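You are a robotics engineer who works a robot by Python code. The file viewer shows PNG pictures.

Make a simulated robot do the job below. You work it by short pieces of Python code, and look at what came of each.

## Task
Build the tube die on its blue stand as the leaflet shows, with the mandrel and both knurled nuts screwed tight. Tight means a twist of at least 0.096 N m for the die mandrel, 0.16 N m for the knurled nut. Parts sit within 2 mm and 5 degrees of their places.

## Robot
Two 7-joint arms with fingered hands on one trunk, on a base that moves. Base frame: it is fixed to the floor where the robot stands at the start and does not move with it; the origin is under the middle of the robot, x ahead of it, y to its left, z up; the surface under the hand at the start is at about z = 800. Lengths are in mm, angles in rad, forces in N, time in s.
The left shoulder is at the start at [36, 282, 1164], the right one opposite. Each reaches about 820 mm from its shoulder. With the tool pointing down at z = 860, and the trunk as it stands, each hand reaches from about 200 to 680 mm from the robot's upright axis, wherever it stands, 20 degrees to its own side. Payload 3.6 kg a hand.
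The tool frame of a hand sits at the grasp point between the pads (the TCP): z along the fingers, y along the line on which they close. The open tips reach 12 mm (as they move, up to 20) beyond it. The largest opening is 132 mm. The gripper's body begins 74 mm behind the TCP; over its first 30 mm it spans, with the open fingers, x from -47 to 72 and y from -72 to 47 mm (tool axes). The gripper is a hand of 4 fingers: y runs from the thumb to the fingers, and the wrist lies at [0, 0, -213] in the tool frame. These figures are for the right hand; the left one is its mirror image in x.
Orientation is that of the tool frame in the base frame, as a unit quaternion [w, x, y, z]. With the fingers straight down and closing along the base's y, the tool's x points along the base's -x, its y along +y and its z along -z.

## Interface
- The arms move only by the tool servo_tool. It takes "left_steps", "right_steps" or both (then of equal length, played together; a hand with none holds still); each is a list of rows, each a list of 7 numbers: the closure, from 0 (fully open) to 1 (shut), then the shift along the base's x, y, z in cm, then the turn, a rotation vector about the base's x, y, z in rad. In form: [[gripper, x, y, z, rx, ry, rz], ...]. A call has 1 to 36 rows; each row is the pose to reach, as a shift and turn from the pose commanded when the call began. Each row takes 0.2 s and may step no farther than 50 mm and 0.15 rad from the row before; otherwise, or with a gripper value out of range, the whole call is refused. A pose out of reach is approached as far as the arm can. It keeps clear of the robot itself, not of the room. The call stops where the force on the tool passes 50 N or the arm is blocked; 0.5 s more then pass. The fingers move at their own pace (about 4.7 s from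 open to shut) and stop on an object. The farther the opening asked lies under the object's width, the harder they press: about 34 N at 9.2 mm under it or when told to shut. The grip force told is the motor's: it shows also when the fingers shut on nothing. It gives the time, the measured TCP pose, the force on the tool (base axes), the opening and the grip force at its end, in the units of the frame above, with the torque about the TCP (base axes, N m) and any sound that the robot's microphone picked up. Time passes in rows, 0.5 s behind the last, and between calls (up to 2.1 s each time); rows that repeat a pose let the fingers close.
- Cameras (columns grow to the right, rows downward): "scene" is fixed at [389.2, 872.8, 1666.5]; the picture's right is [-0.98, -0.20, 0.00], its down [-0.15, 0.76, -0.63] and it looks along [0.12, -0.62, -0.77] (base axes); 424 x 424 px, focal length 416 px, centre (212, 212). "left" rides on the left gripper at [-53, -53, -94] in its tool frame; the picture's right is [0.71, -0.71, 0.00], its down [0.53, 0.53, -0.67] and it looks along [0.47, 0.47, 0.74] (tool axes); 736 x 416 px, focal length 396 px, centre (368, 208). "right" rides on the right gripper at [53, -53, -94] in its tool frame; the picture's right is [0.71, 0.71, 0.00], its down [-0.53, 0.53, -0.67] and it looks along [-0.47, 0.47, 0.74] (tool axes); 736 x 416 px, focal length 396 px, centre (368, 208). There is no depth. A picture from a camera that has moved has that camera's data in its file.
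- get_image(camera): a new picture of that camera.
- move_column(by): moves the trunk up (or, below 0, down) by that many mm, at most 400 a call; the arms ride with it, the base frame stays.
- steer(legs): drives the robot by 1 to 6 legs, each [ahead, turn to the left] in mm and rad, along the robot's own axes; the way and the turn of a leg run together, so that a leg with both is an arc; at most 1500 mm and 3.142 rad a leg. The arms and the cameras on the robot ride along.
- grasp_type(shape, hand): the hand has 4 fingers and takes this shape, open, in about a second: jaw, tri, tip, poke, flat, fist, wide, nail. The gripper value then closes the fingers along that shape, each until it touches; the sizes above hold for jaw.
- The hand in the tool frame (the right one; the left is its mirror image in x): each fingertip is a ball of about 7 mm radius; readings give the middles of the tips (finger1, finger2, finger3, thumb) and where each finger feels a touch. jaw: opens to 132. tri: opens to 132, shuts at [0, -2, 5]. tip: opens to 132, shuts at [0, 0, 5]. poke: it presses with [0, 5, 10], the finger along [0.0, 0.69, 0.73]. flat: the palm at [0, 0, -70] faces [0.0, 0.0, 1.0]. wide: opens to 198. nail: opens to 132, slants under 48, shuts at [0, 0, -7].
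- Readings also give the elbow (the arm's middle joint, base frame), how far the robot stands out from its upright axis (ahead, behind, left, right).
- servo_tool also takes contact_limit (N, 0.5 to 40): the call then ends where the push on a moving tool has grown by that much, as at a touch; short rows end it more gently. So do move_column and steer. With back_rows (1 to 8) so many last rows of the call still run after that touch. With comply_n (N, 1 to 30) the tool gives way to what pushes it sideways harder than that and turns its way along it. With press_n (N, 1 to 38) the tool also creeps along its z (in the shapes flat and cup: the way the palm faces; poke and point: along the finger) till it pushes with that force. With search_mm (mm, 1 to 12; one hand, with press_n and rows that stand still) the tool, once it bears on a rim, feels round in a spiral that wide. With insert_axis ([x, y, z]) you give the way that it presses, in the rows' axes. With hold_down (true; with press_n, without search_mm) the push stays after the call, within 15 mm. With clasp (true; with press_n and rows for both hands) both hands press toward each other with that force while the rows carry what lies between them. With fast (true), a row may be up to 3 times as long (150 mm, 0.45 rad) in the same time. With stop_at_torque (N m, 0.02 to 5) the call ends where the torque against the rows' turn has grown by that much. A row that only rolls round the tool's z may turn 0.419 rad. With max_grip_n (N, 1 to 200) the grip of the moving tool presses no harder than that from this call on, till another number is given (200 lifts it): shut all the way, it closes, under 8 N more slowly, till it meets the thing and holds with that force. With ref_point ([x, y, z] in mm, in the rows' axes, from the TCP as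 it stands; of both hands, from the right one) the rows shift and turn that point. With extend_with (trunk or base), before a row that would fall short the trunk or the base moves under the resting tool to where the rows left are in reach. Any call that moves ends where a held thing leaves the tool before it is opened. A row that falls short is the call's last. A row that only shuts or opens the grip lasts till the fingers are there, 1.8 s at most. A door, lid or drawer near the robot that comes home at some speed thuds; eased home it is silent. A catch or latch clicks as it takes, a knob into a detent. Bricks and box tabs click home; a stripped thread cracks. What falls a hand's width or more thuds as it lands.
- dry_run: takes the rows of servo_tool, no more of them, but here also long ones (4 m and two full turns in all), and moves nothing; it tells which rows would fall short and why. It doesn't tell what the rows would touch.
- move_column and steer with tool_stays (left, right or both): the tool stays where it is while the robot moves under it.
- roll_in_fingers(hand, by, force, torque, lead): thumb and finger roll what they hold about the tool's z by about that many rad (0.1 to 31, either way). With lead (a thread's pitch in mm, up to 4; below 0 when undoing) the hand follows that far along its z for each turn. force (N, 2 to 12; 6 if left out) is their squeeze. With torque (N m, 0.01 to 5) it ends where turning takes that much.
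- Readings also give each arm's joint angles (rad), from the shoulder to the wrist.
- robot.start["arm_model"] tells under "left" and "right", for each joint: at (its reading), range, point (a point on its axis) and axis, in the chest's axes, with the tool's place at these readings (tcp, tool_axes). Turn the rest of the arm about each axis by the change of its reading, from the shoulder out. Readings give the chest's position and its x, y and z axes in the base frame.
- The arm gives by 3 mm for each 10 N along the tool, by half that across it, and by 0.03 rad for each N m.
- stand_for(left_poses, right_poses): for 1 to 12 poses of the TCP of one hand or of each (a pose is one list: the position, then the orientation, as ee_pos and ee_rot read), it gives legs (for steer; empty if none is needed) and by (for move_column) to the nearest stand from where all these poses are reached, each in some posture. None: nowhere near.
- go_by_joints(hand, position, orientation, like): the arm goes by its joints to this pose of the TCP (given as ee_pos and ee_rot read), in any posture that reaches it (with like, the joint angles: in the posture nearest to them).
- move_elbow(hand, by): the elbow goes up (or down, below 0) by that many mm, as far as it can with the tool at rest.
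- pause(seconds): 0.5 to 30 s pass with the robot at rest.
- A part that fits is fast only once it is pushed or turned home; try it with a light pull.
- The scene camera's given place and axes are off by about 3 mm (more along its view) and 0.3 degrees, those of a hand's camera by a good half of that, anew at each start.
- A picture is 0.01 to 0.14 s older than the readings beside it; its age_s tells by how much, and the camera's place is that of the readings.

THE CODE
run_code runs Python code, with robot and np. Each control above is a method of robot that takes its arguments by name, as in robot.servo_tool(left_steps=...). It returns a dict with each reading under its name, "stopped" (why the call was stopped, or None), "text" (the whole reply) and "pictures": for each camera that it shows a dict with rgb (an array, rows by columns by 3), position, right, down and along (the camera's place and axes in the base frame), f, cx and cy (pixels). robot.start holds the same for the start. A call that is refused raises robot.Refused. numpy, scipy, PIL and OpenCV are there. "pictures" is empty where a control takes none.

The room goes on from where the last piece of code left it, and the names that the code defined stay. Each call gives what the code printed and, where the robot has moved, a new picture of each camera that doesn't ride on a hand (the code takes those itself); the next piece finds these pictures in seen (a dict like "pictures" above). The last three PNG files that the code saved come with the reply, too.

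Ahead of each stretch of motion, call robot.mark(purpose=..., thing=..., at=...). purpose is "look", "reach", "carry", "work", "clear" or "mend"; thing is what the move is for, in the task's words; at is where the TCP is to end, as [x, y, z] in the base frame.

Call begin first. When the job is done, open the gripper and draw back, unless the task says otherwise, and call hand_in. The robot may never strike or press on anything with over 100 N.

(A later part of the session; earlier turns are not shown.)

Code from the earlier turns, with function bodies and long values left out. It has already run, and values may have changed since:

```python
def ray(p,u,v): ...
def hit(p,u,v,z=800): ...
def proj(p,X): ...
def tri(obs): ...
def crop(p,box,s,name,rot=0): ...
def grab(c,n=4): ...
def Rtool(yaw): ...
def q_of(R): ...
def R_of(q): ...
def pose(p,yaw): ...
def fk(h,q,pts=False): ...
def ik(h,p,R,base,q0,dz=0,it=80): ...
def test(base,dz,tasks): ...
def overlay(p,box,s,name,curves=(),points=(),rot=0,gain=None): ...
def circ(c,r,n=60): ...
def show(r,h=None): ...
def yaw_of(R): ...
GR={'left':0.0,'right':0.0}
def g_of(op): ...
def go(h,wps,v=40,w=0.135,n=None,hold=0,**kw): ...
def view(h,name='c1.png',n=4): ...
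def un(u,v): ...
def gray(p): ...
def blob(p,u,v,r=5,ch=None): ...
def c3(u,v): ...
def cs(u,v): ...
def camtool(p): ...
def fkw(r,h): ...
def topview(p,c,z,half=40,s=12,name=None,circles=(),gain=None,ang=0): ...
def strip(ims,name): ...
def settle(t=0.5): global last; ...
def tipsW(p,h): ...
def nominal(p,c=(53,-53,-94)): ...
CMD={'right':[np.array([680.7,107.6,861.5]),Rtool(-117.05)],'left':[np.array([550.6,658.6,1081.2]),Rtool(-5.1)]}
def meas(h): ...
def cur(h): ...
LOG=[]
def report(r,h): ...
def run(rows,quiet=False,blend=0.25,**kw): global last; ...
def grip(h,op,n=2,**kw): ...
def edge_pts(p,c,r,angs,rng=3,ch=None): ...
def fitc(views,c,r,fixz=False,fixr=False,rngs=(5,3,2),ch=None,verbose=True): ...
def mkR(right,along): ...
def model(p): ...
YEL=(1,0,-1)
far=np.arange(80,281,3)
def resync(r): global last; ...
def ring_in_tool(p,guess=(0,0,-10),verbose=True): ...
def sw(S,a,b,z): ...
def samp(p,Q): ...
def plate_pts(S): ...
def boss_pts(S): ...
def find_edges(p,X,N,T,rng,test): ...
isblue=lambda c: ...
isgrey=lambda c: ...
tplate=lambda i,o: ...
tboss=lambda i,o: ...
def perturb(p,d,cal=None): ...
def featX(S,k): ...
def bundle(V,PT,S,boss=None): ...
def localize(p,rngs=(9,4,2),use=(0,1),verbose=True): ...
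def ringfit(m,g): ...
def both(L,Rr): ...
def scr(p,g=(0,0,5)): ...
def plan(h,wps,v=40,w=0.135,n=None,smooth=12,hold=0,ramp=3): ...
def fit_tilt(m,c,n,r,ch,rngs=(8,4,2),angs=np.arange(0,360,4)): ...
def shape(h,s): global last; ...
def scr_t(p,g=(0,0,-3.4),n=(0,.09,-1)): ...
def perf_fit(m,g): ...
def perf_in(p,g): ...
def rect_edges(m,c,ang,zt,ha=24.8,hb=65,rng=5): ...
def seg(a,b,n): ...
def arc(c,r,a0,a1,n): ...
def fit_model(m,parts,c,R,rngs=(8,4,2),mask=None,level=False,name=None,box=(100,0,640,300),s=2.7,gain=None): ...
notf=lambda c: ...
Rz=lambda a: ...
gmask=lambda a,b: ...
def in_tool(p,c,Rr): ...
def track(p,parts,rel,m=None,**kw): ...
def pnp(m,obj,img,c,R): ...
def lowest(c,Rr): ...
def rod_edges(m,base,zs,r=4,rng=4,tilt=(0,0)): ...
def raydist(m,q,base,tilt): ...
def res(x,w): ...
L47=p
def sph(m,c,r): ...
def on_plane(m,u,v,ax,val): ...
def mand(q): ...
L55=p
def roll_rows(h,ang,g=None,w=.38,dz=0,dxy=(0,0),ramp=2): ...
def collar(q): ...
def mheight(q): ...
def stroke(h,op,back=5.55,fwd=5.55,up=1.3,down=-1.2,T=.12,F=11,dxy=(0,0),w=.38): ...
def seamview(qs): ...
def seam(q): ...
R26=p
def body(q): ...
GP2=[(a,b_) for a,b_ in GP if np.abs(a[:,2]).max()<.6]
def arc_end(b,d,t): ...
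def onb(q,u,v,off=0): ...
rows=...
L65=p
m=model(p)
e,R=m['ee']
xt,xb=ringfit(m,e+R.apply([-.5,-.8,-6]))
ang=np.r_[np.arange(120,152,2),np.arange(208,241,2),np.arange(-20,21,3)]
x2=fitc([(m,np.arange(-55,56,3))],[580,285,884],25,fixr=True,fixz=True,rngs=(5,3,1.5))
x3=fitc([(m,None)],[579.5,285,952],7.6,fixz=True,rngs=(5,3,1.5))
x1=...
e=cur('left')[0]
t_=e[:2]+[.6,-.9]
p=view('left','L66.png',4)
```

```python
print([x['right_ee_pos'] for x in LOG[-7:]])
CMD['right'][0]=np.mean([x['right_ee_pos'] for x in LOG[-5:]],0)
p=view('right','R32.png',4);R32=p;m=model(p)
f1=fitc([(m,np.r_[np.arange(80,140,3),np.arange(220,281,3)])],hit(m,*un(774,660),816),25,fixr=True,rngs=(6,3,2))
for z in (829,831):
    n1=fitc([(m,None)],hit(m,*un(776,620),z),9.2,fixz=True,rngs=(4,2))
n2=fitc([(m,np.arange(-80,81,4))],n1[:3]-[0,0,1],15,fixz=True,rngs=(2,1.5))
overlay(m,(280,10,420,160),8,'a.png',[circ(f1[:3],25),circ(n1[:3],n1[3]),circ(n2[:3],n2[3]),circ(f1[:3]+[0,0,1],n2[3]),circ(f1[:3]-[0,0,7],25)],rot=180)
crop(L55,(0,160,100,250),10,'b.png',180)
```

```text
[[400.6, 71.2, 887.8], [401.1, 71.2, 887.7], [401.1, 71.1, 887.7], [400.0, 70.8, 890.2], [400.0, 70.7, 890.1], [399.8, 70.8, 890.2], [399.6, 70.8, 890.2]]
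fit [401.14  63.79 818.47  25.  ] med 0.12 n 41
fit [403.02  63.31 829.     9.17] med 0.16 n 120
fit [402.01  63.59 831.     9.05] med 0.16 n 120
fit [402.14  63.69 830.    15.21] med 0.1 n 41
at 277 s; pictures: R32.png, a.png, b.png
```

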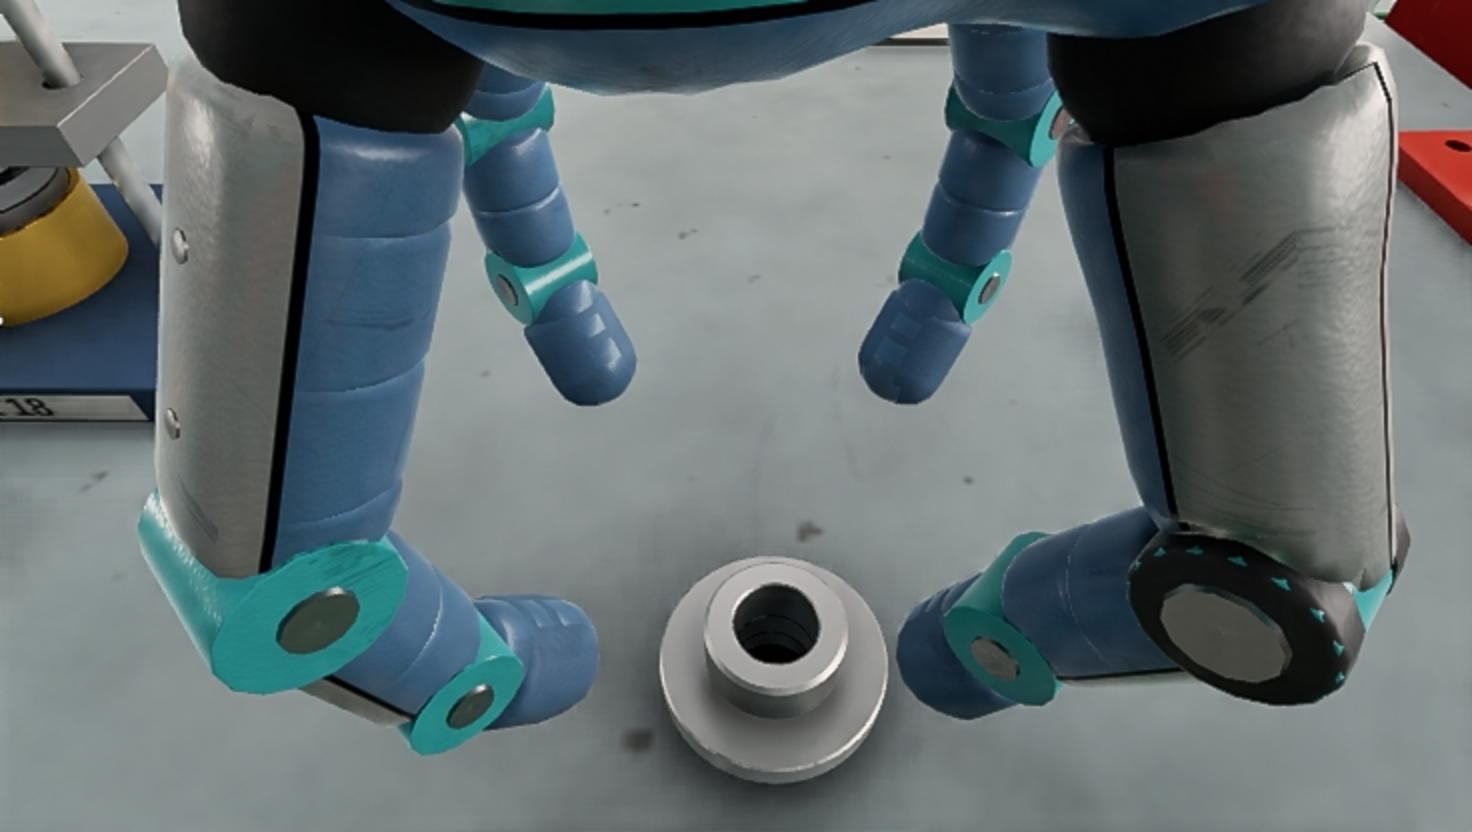

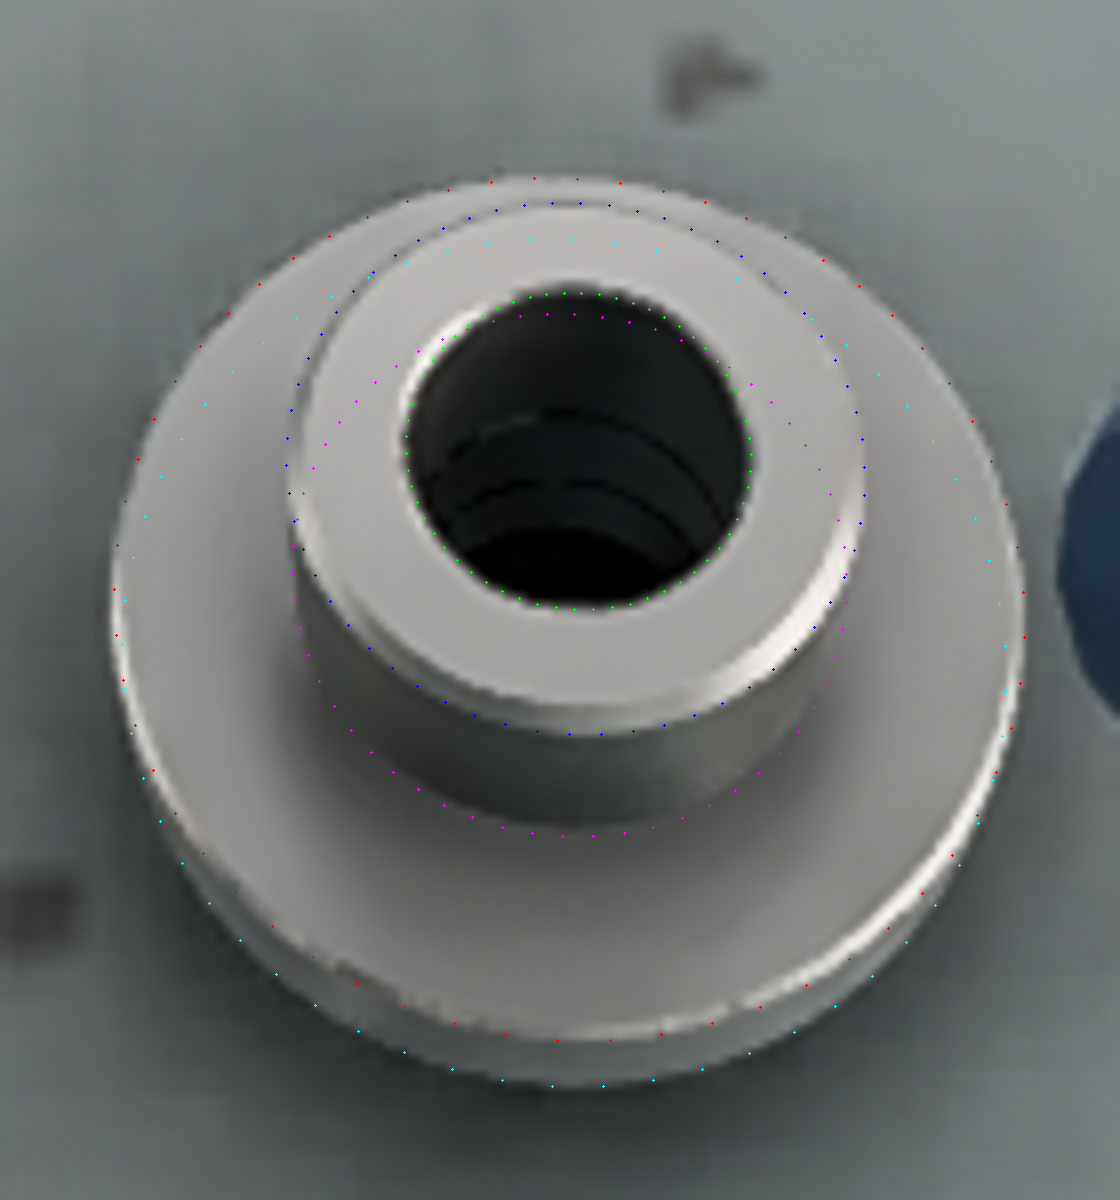

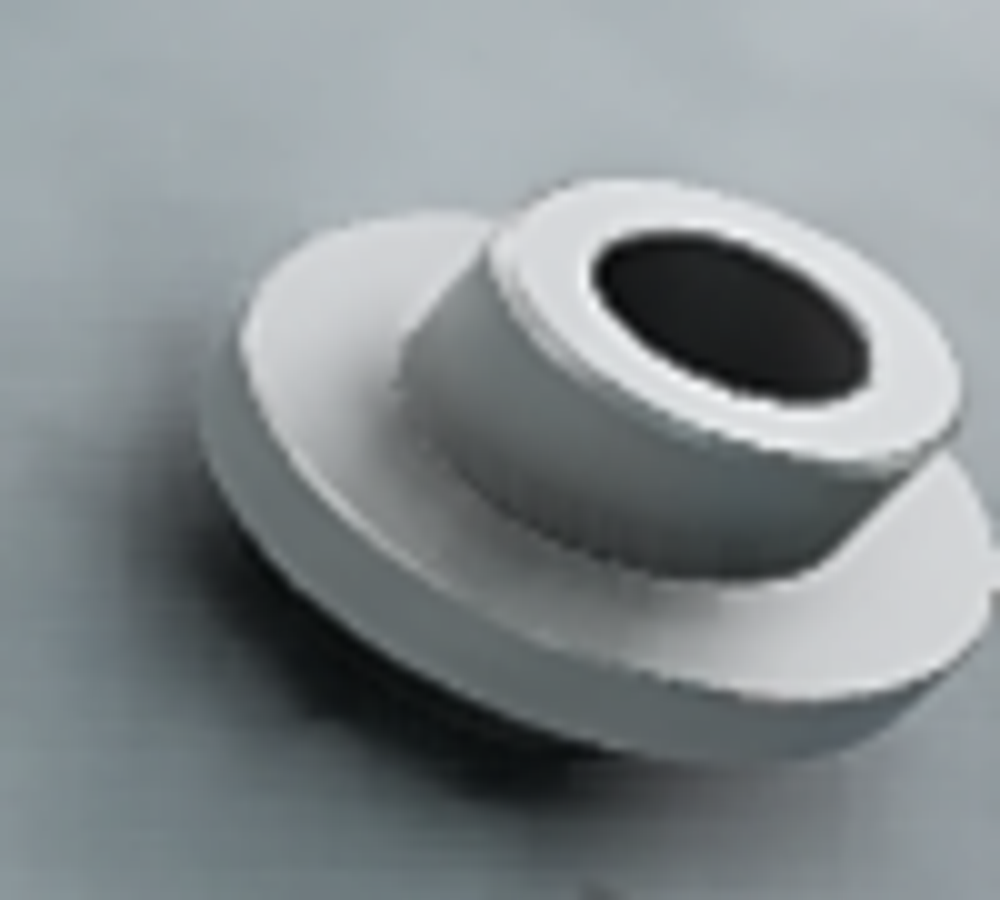

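```python
print(hit(model(L47),*un(667,318),816),hit(model(L65),*un(688,482),816))
e=cur('left')[0];g=g_of(70)
Lr=plan('left',[(e+[0,0,15],None,70),(e+[0,0,60],None,70),(e+[0,0,96],None,66),((490,286,992),85,48),((466,284,945),112,46),((466,284,860),115,46)],v=[15,30,30,34,34,30],w=.145)
for row in Lr: row[0]=min(row[0],g) if row[3]<6 and abs(row[1])<.5 else row[0]
Lr=[[g,0,0,0,0,0,0]]*2+Lr
Rr=plan('right',[((401.0,63.9,850),-54.4,62),((401.0,63.9,819),-54.4,62)],v=[14,9])
Rr=[[GR['right'],0,0,0,0,0,0]]*max(0,len(Lr)-len(Rr))+Rr
B=both(Lr,Rr);t=robot.dry_run(left_steps=B['left'],right_steps=B['right'])['text'];print(len(Lr),t);print(np.array(Lr).round(2))
```

```text
[469.45 284.32 816.  ] [469.03 282.98 816.  ]
21 every row is in reach
left fingertips at the last pose, as now bent (base frame): [[453.0, 313.0, 854.0], [437.0, 271.0, 855.0], [480.0, 255.0, 855.0], [495.0, 298.0, 855.0]]
right fingertips at the last pose, as now bent (base frame): [[379.0, 95.0, 814.0], [432.0, 86.0, 814.0], [424.0, 33.0, 814.0], [371.0, 43.0, 814.0]]
[[  0.47   0.     0.     0.     0.     0.     0.  ]
 [  0.47   0.     0.     0.     0.     0.     0.  ]
 [  0.47   0.     0.     0.42   0.     0.     0.  ]
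 [  0.47   0.     0.     1.33   0.     0.     0.  ]
 [  0.47  -0.     0.     3.01  -0.    -0.     0.  ]
 [  0.47  -0.01   0.     5.73  -0.    -0.     0.  ]
 [  0.49  -0.23   0.     8.18  -0.    -0.     0.02]
 [  0.52  -1.12   0.01   9.31  -0.    -0.     0.1 ]
 [  0.54  -2.54   0.02   9.4   -0.    -0.     0.23]
 [  0.56  -4.05   0.04   9.29  -0.    -0.     0.37]
 [  0.59  -5.56   0.05   9.17  -0.    -0.     0.51]
 [  0.61  -7.07   0.06   9.04  -0.    -0.     0.65]
 [  0.63  -8.44   0.06   8.69  -0.    -0.     0.79]
 [  0.64  -9.43   0.03   7.75  -0.    -0.     0.93]
 [  0.64 -10.18  -0.03   6.4   -0.    -0.     1.07]
 [  0.65 -10.84  -0.08   4.88  -0.    -0.     1.2 ]
 [  0.65 -11.22  -0.11   2.78  -0.    -0.     1.29]
 [  0.65 -11.3   -0.12   0.06  -0.    -0.     1.32]
 [  0.65 -11.31  -0.12  -2.11  -0.    -0.     1.33]
 [  0.65 -11.31  -0.12  -3.56  -0.    -0.     1.34]
 [  0.65 -11.31  -0.12  -4.28  -0.    -0.     1.35]]
at 277 s; pictures: scene
```

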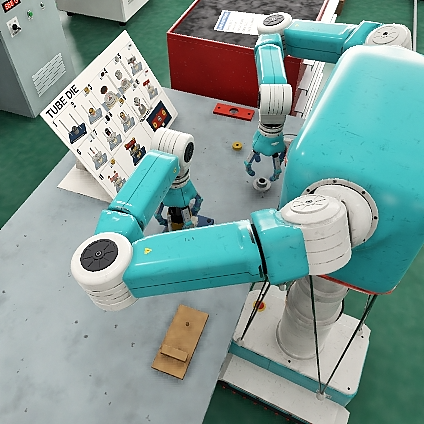

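```python
robot.mark(purpose='reach',thing='die ring',at=[401,64,819])
r=run(B)
p=view('left','L67.png',4);L67=p
p=view('right','R33.png',4);R33=p;m=model(p);e,R=m['ee']
def ring(q):
    m=model(q);e,R=m['ee']
    f=fitc([(m,np.r_[np.arange(-20,21,3),np.arange(75,115,3),np.arange(245,286,3)])],e+R.apply([-.5,.2,1]),25,fixr=True,rngs=(6,3,1.5),verbose=False)
    n=fitc([(m,None)],f[:3]+[0,0,14],9.0,fixz=True,rngs=(6,3,1.5),verbose=False)
    print('flange',f.round(2),R.inv().apply(f[:3]-e).round(2),'bore',n.round(2),R.inv().apply(n[:3]-e).round(2));return f,n
f,n=ring(p)
overlay(m,(220,60,500,280),5,'a.png',[circ(f[:3],25),circ(n[:3],n[3])],rot=180)
```

```text
left t 282.2 stop None pos [464.0, 283.7, 858.5] est [465.5 283.9 859.6] yaw 115.3 z [-6. -1.] F [-0.2, 0.1, -0.1] T [0.01, 0.01, 0.0] op 46.0 gf 0.1 q [1.133, 0.7, -1.367, 2.395, -1.958, 1.597, 2.594]
   tips [[-30.2, -0.1, 5.9], [0.0, 30.1, 6.2], [29.7, -0.1, 4.5], [0.1, -29.8, 5.1]]
right t 282.2 stop None pos [401.7, 63.6, 819.1] est [401.2  63.8 819. ] yaw -54.5 z [1. 2.] F [0.6, 0.1, -0.2] T [0.01, 0.01, 0.03] op 63.3 gf 0.0 q [1.126, 0.616, -1.496, 2.309, 1.079, -1.525, 1.049]
   tips [[38.4, 0.5, 5.2], [-0.1, 37.2, 5.2], [-37.7, -0.3, 4.7], [-0.1, -37.4, 5.5]]
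flange [400.98  64.23 818.62  25.  ] [0.44 0.08 0.41] bore [401.38  64.   832.62   9.19] [  0.03   0.28 -13.59]
at 282 s; pictures: scene, L67.png, R33.png, a.png
```

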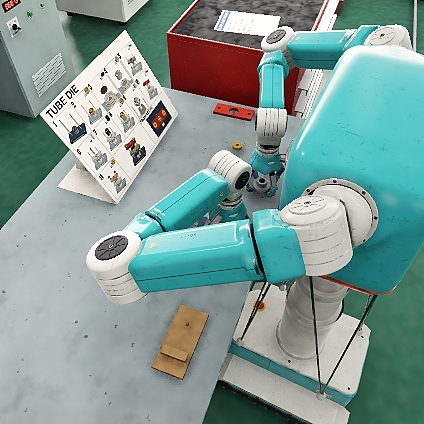

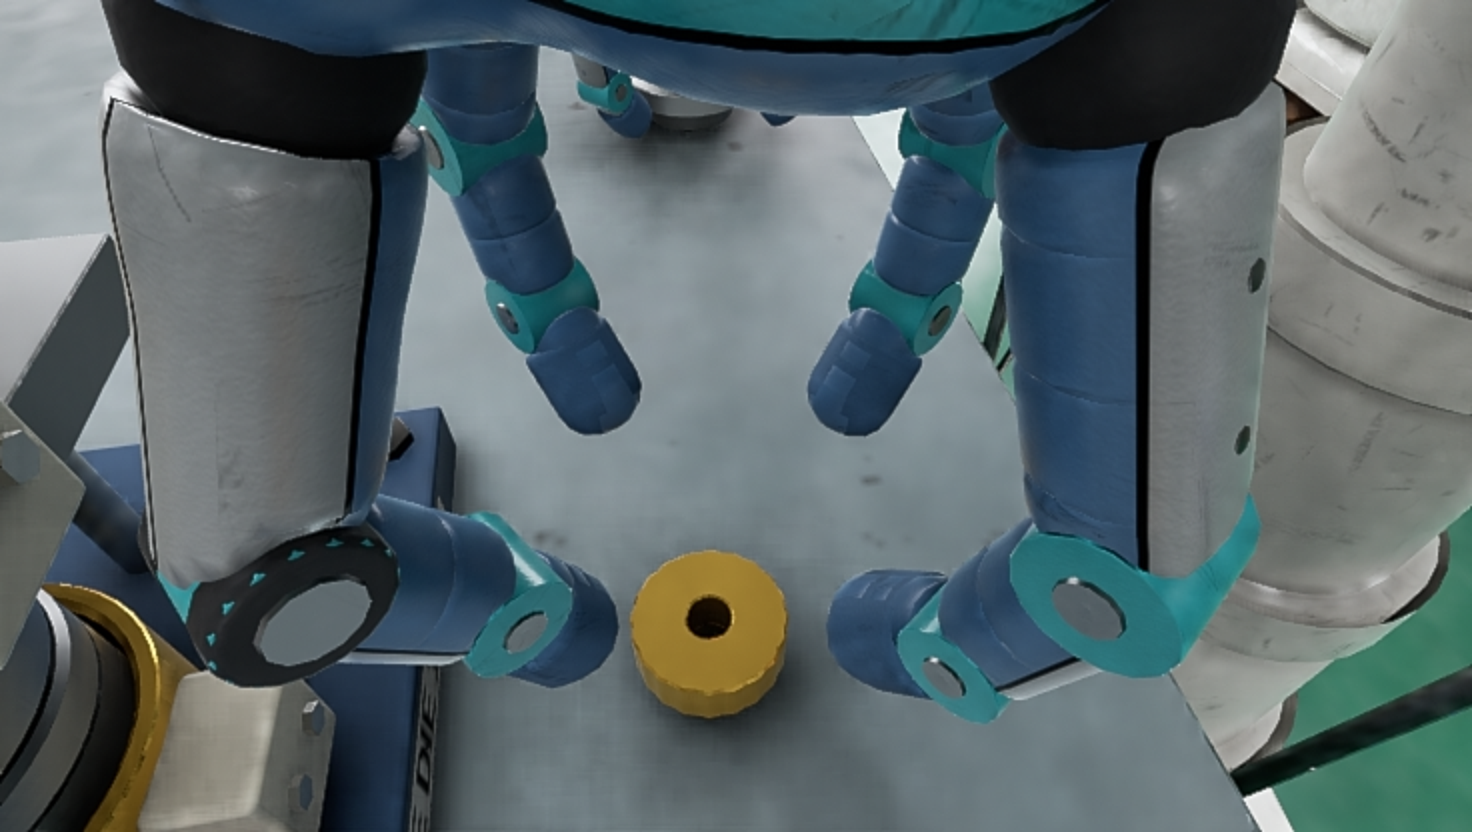

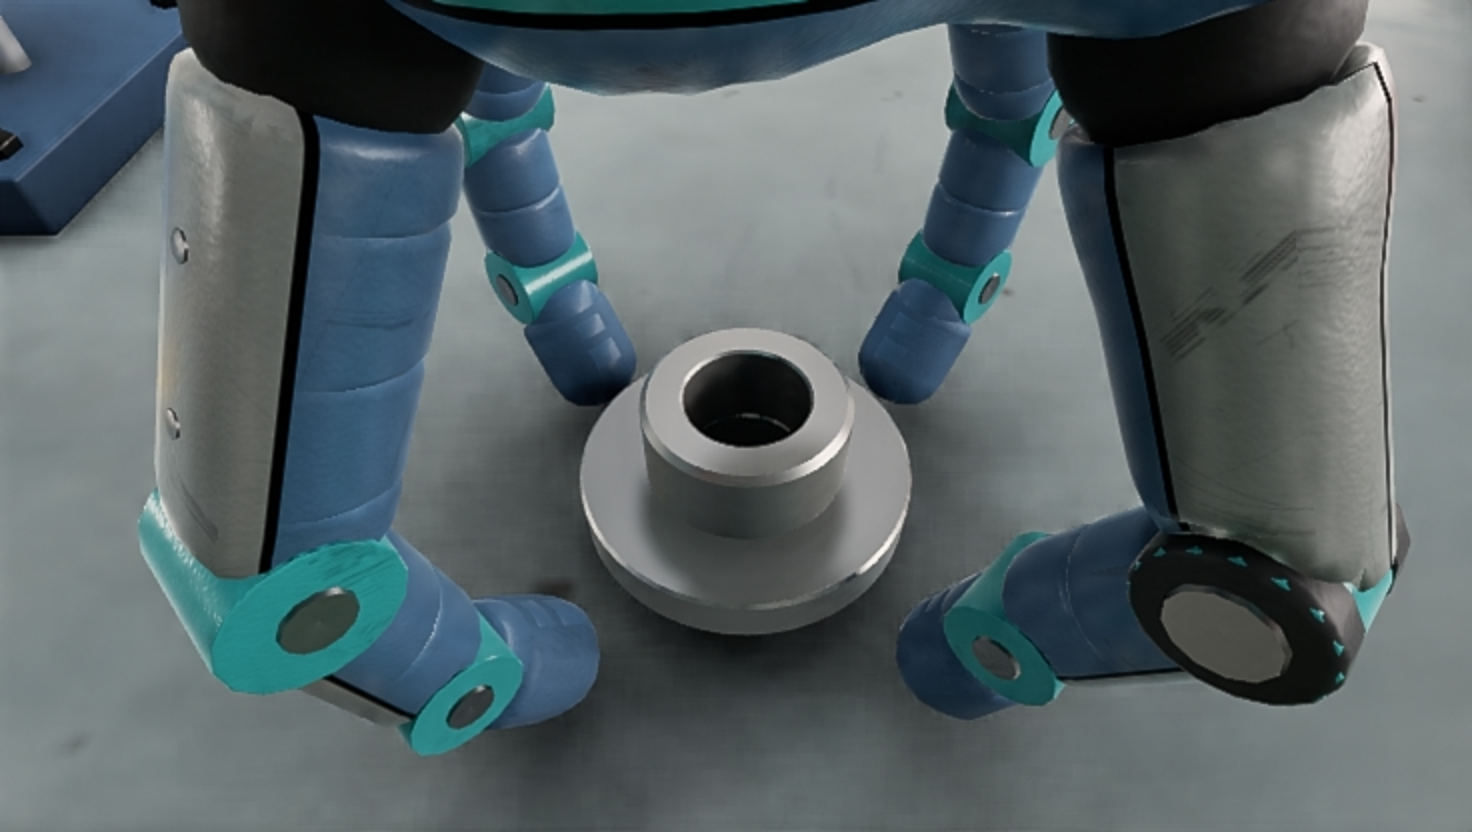

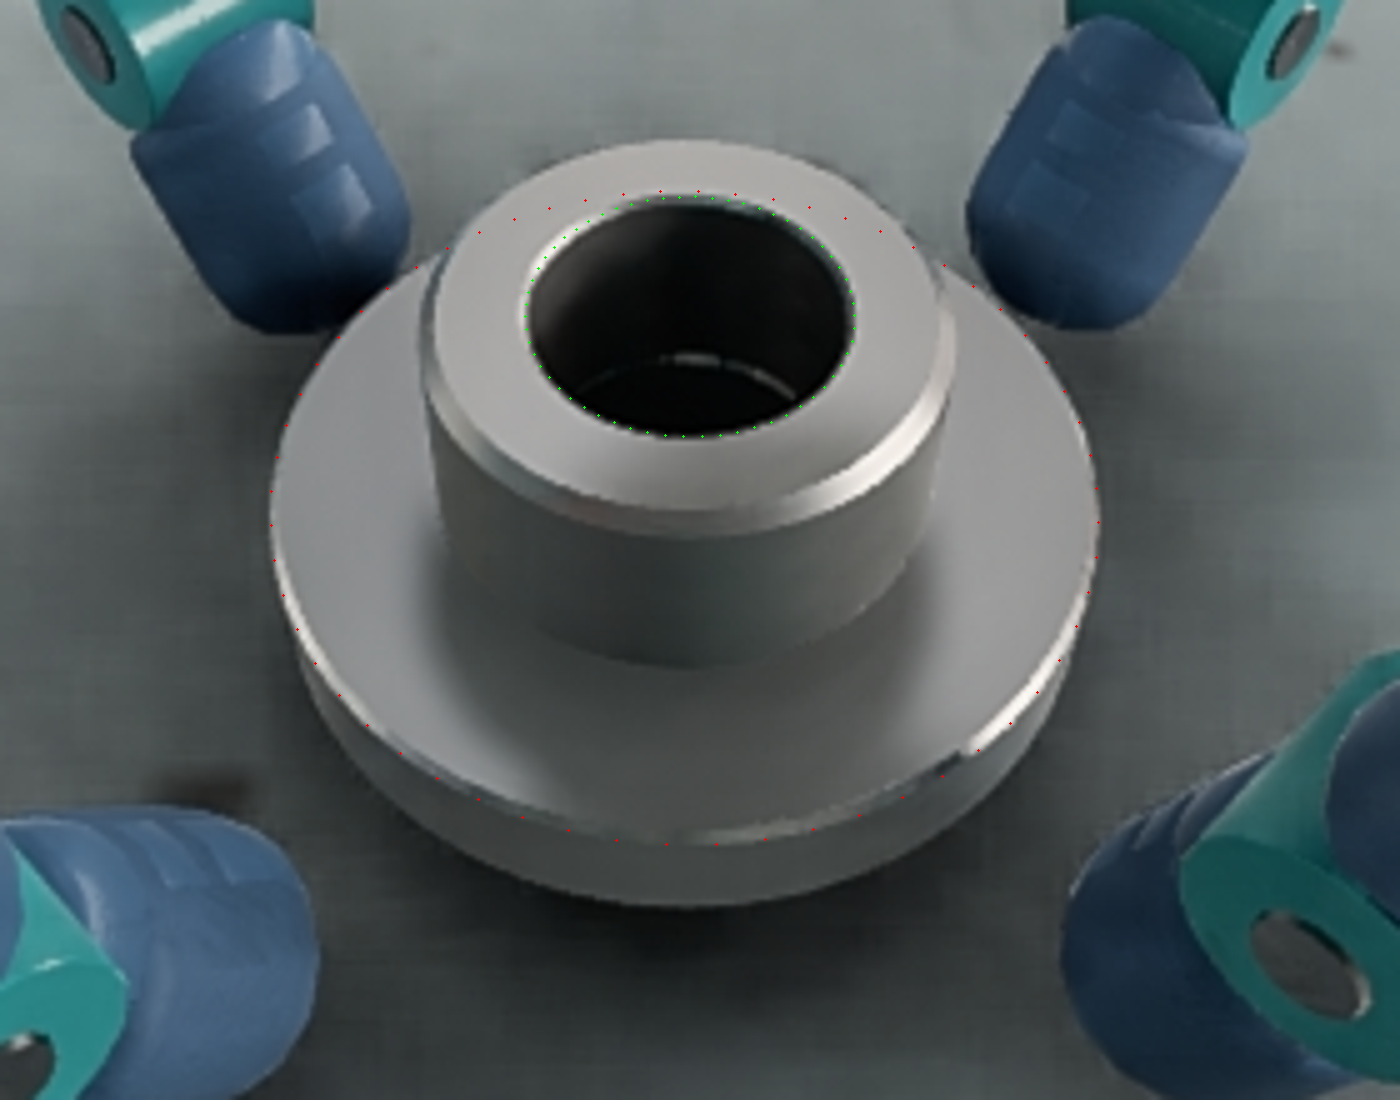

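```python
m=model(L67)
for z in (813,815,817):
    a=fitc([(m,far)],hit(m,*un(709,617),z),15.5,fixz=True,ch=YEL,rngs=(6,3,2))
    b=fitc([(m,np.arange(-55,56,3))],np.r_[a[:2],801.5],a[3],fixz=True,fixr=True,ch=YEL,rngs=(6,3,2))
h_=fitc([(m,None)],hit(m,*un(709,617),815),4.4,fixz=True,rngs=(3,2))
crop(L67,(320,40,440,160),8,'a.png',180)
crop(R26,(410,175,480,245),12,'b.png',180)
```

```text
fit [469.   283.68 813.    15.25] med 0.19 n 67
fit [468.93 283.49 801.5   15.25] med 0.2 n 37
fit [469.29 284.68 815.    15.03] med 0.19 n 67
fit [469.02 283.73 801.5   15.03] med 0.21 n 37
fit [469.58 285.7  817.    14.82] med 0.19 n 67
fit [469.11 283.97 801.5   14.82] med 0.24 n 37
fit [469.35 284.66 815.     4.4 ] med 0.11 n 120
at 282 s; pictures: a.png, b.png
```

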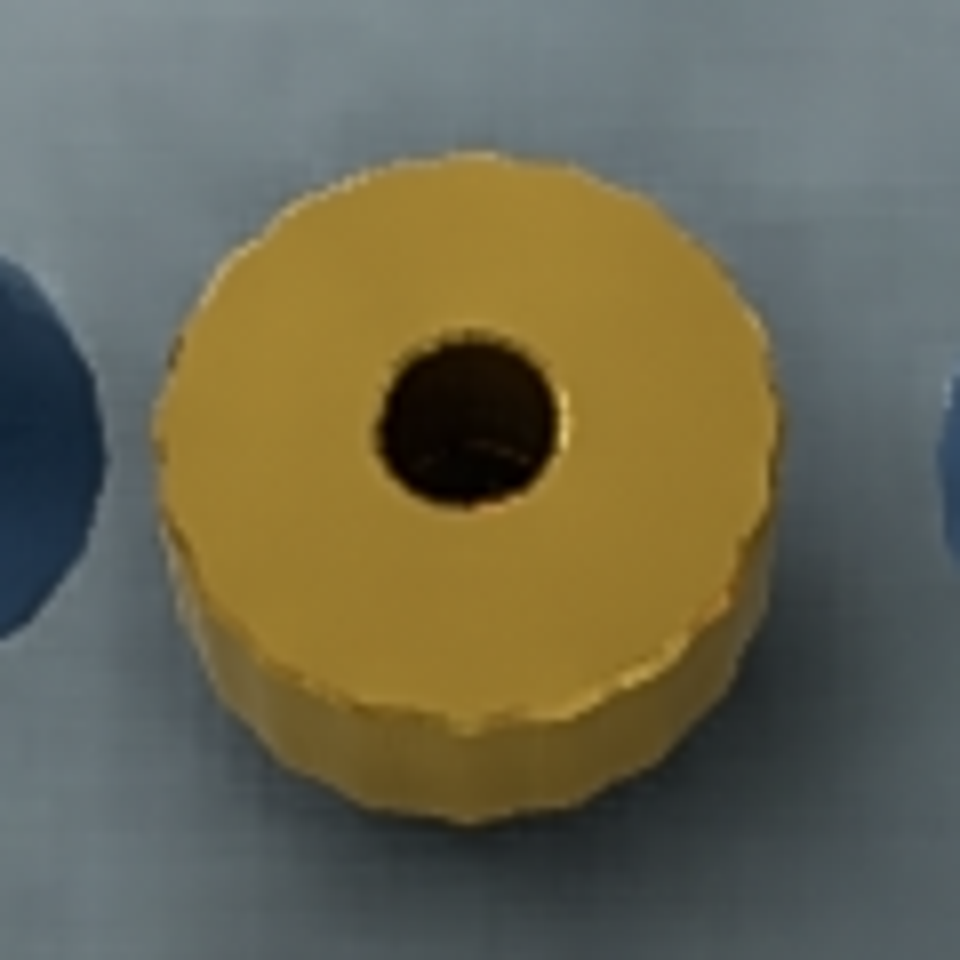

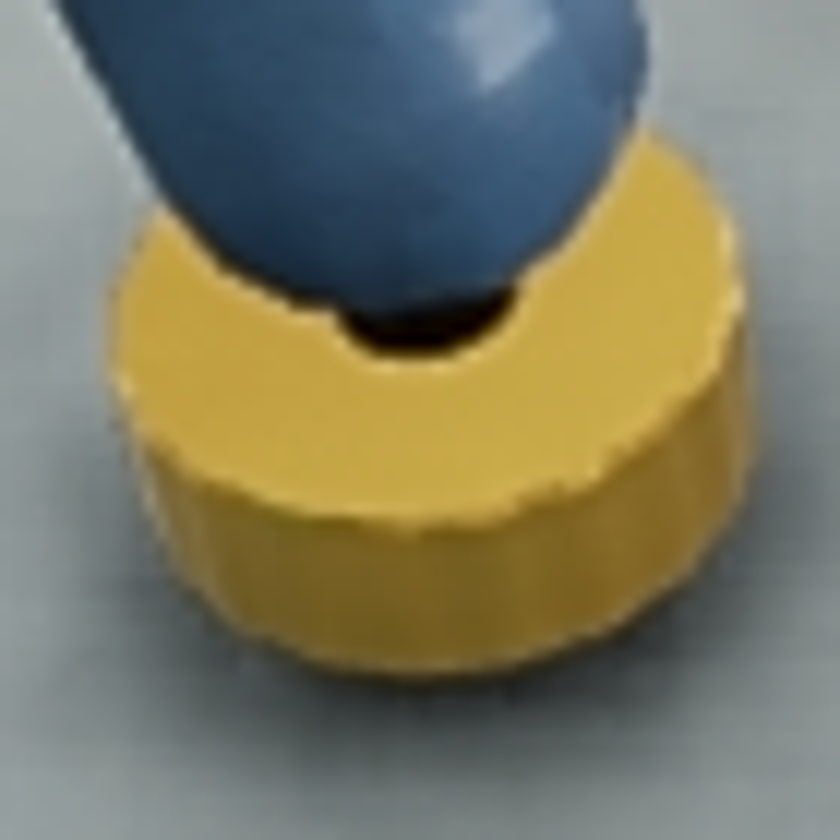

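```python
robot.mark(purpose='reach',thing='knurled nut',at=[468.3,283.5,816])
Lr=plan('left',[((468.3,283.5,835),115.3,42),((468.3,283.5,816.5),115.3,40)],v=[13,8])
r=run(both(Lr,[[1,0,0,0,0,0,0]]),max_grip_n=22)
p=view('right','R34.png',3);R34=p;ring(p)
p=view('left','L68.png',4);L68=p
def nut(q,g=(-1,-1,0),rngs=(10,4,2)):
    m=model(q);e,R=m['ee']
    a=fitc([(m,far)],e+R.apply(g),14.85,fixr=True,ch=YEL,rngs=rngs,verbose=False)
    print('nut top',a.round(2),R.inv().apply(a[:3]-e).round(2));return a
nut(p)
```

```text
left t 284.1 stop None pos [469.5, 283.6, 815.0] est [468.6 283.5 816.1] yaw 115.2 z [ 4. -0.] F [0.4, -0.1, -0.3] T [-0.04, 0.02, -0.01] op 38.9 gf 0.0 q [1.056, 0.684, -1.445, 2.321, -2.091, 1.55, 2.541]
   tips [[-26.4, -0.5, 4.9], [-0.1, 26.6, 5.7], [27.1, 0.0, 5.1], [0.3, -25.9, 5.9]]
   EXTRA {'right_touch': [[21.3, 0.8, 4.0], [-1.5, 27.4, 3.8], [-27.0, 0.9, 4.2], [-0.6, -21.5, 4.4]]}
right t 284.1 stop None pos [401.8, 63.8, 818.8] est [401.3  63.8 819. ] yaw -54.5 z [-2.  1.] F [0.7, -0.2, -0.1] T [0.03, -0.01, 0.03] op 46.4 gf 22.4 q [1.126, 0.616, -1.497, 2.307, 1.077, -1.525, 1.049]
   tips [[25.4, 0.0, 4.5], [0.3, 30.0, 4.0], [-30.4, 0.6, 4.6], [-0.1, -25.8, 3.8]]
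   EXTRA {'right_touch': [[21.3, 0.8, 4.0], [-1.5, 27.4, 3.8], [-27.0, 0.9, 4.2], [-0.6, -21.5, 4.4]]}
flange [402.16  63.59 819.05  25.  ] [-0.66  0.54 -0.08] bore [402.64  63.35 833.05   9.2 ] [ -1.13   0.8  -14.08]
nut top [468.56 285.46 817.35  14.85] [-1.76 -0.79 -1.23]
at 284 s; pictures: scene, R34.png, L68.png
```

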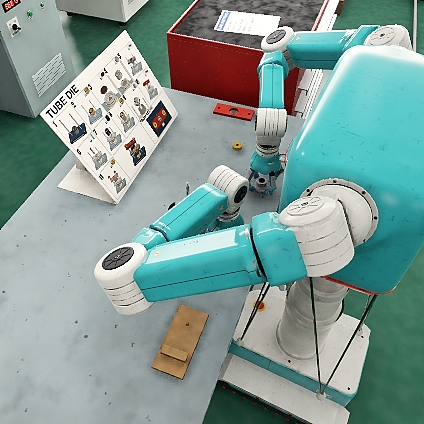

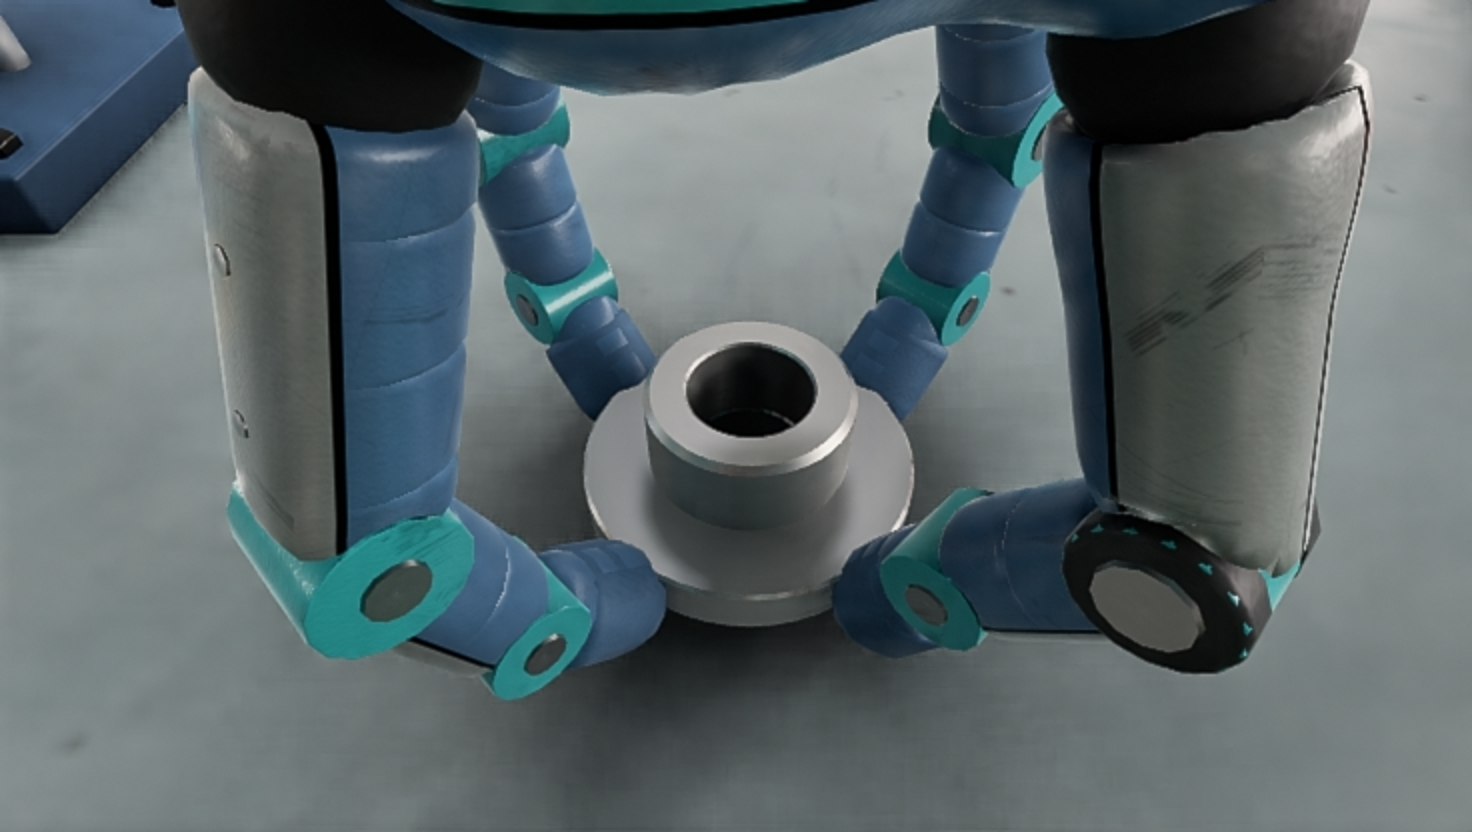

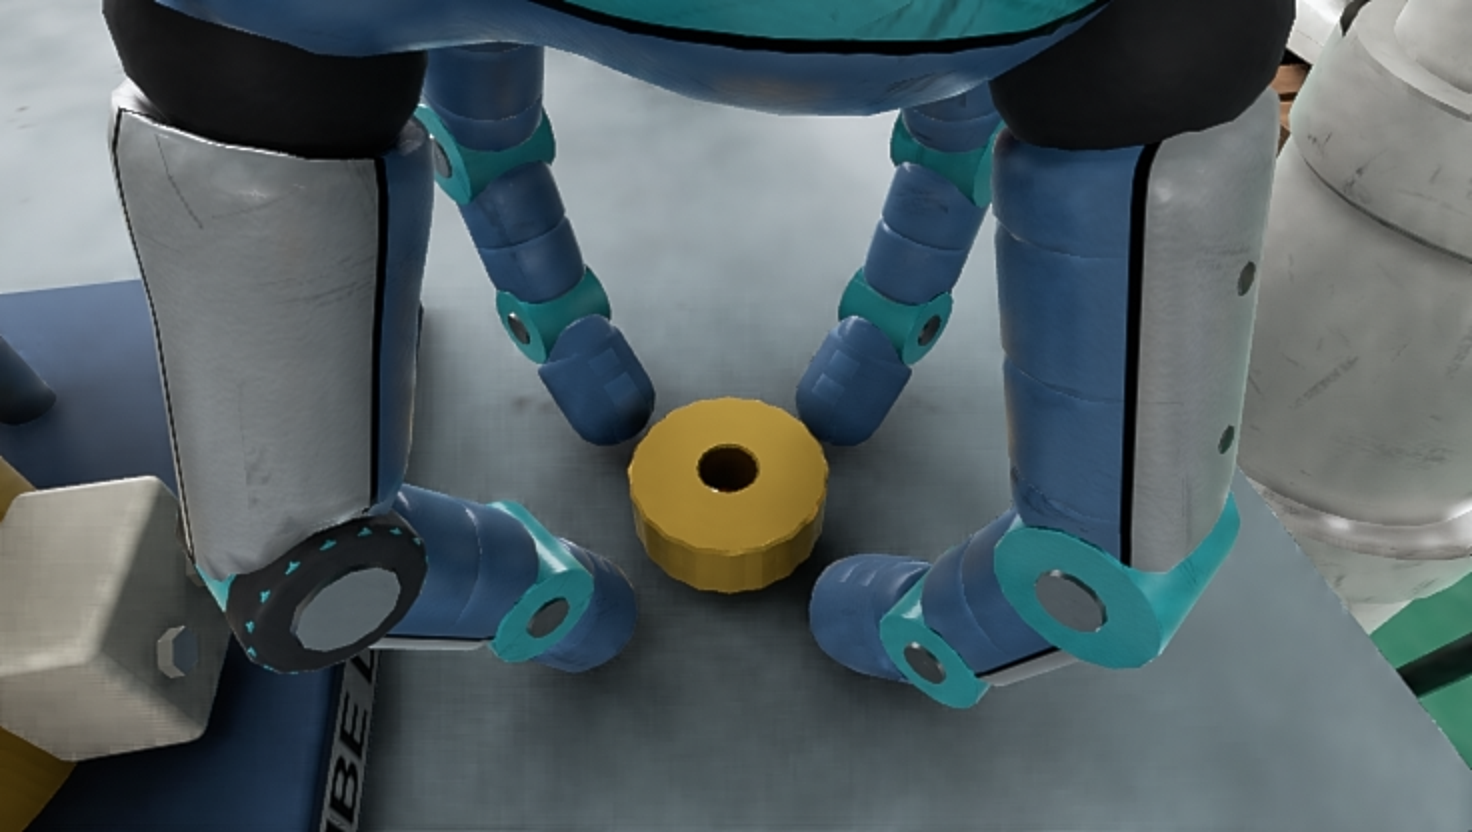

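```python
r=grip('left',0,n=3,max_grip_n=22)
robot.mark(purpose='carry',thing='die ring',at=[577,286,937])
r=run(both(plan('left',[(cur('left')[0]+[-3,3,20],None,None)],v=7),plan('right',[(cur('right')[0]+[2,2,20],None,None)],v=7)))
p=view('right','R35.png',3);R35=p;ring(p)
p=view('left','L69.png',3);L69=p;nut(p)
Lr=plan('left',[((470,380,885),118,None),((530,500,960),125,None)],v=24)
Rr=plan('right',[((420,85,880),None,None),((520,225,992),None,None),((570,280,995),None,None),((576.5,286,979),None,None)],v=[12,24,20,10])
B=both(Lr,Rr);print(len(Lr),len(Rr),robot.dry_run(left_steps=B['left'],right_steps=B['right'])['text'])
```

```text
left t 286.0 stop None pos [469.9, 283.5, 815.5] est [468.6 283.5 816.1] yaw 115.2 z [ 4. -0.] F [0.1, -0.1, 0.6] T [0.01, 0.0, 0.04] op 23.2 gf 15.5 q [1.056, 0.681, -1.445, 2.32, -2.091, 1.55, 2.543]
   tips [[-18.5, -0.4, 5.3], [0.2, 18.9, 6.1], [16.7, 0.1, 3.9], [-0.7, -16.5, 4.3]]
   EXTRA {'left_mean force': [0.08, 0.05, 0.14], 'left_touch': [[-14.5, -0.9, 5.3], [-1.3, 15.4, 5.3], [13.1, 1.3, 4.4], [1.4, -13.0, 5.6]], 'right_mean force': [-0.26, 0.11, -0.05], 'right_touch': [[22.1, 1.7, 3.7], [-1.1, 27.3, 4.4], [-27.7, 0.7, 4.1], [-0.7, -22.0, 3.9]]}
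left t 287.3 stop None pos [466.7, 286.6, 836.1] est [465.9 286.5 836.1] yaw 115.2 z [ 4. -0.] F [0.0, 0.6, -0.8] T [-0.02, 0.0, 0.0] op 23.1 gf 22.0 q [1.082, 0.695, -1.408, 2.367, -2.04, 1.583, 2.569]
   tips [[-18.1, 0.0, 5.2], [0.3, 18.2, 4.8], [16.7, 0.1, 3.9], [-0.7, -16.5, 4.3]]
   EXTRA {'left_touch': [[-14.9, -0.7, 5.9], [-0.4, 14.8, 5.2], [12.9, 1.1, 4.0], [-0.4, -13.2, 5.2]], 'right_touch': [[21.7, 0.8, 4.4], [-1.2, 26.8, 3.5], [-27.0, 1.2, 4.3], [-1.1, -21.9, 3.8]]}
right t 287.3 stop None pos [404.4, 65.4, 839.4] est [403.6  65.7 839.1] yaw -54.5 z [-2.  1.] F [0.4, -1.2, -2.2] T [0.0, 0.02, 0.0] op 46.4 gf 21.9 q [1.161, 0.621, -1.454, 2.334, 1.138, -1.55, 1.063]
   tips [[25.4, 0.0, 4.5], [0.3, 30.0, 4.0], [-29.7, 0.2, 4.2], [-0.1, -25.8, 3.8]]
   EXTRA {'left_touch': [[-14.9, -0.7, 5.9], [-0.4, 14.8, 5.2], [12.9, 1.1, 4.0], [-0.4, -13.2, 5.2]], 'right_touch': [[21.7, 0.8, 4.4], [-1.2, 26.8, 3.5], [-27.0, 1.2, 4.3], [-1.1, -21.9, 3.8]]}
flange [404.64  65.36 838.81  25.  ] [-0.89  0.64  0.27] bore [405.18  65.2  852.81   9.23] [ -1.32   0.99 -13.73]
nut top [465.39 288.39 837.6   14.85] [-1.87 -0.35 -1.48]
14 22 left hand would fall short: row 5, 6, 7, 8, 9, 10, 11, 12, 13, 14, 15, 16, 17, 18, 19, 20, 21, 22 (row 5: joint 4, 6 at its end (1 is at the shoulder); short by 26.0 mm and 0.017 rad; another posture of the arm reaches the last pose; with extend_with the robot looks for a place from which the rows are in reach)
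right hand would fall short: row 20, 21, 22 (row 20: the arm would meet the robot's body; short by 9.0 mm and 0.0 rad; no clear posture reaches the last pose from here; it does with the base 100.0 mm ahead and 0.0 to the left and the trunk moved by -300.0; it does with the tool turned by [0.209, 0.157, 0.0] rad about the base axes; with extend_with the robot looks for a place from which the rows are in reach)
left fingertips at the last pose, as now bent (base frame): [[520.0, 515.0, 955.0], [515.0, 490.0, 955.0], [540.0, 486.0, 956.0], [544.0, 510.0, 955.0]]
right fingertips at the last pose, as now bent (base frame): [[561.0, 308.0, 975.0], [601.0, 304.0, 975.0], [594.0, 262.0, 974.0], [555.0, 271.0, 974.0]]
at 287 s; pictures: scene, R35.png, L69.png
```

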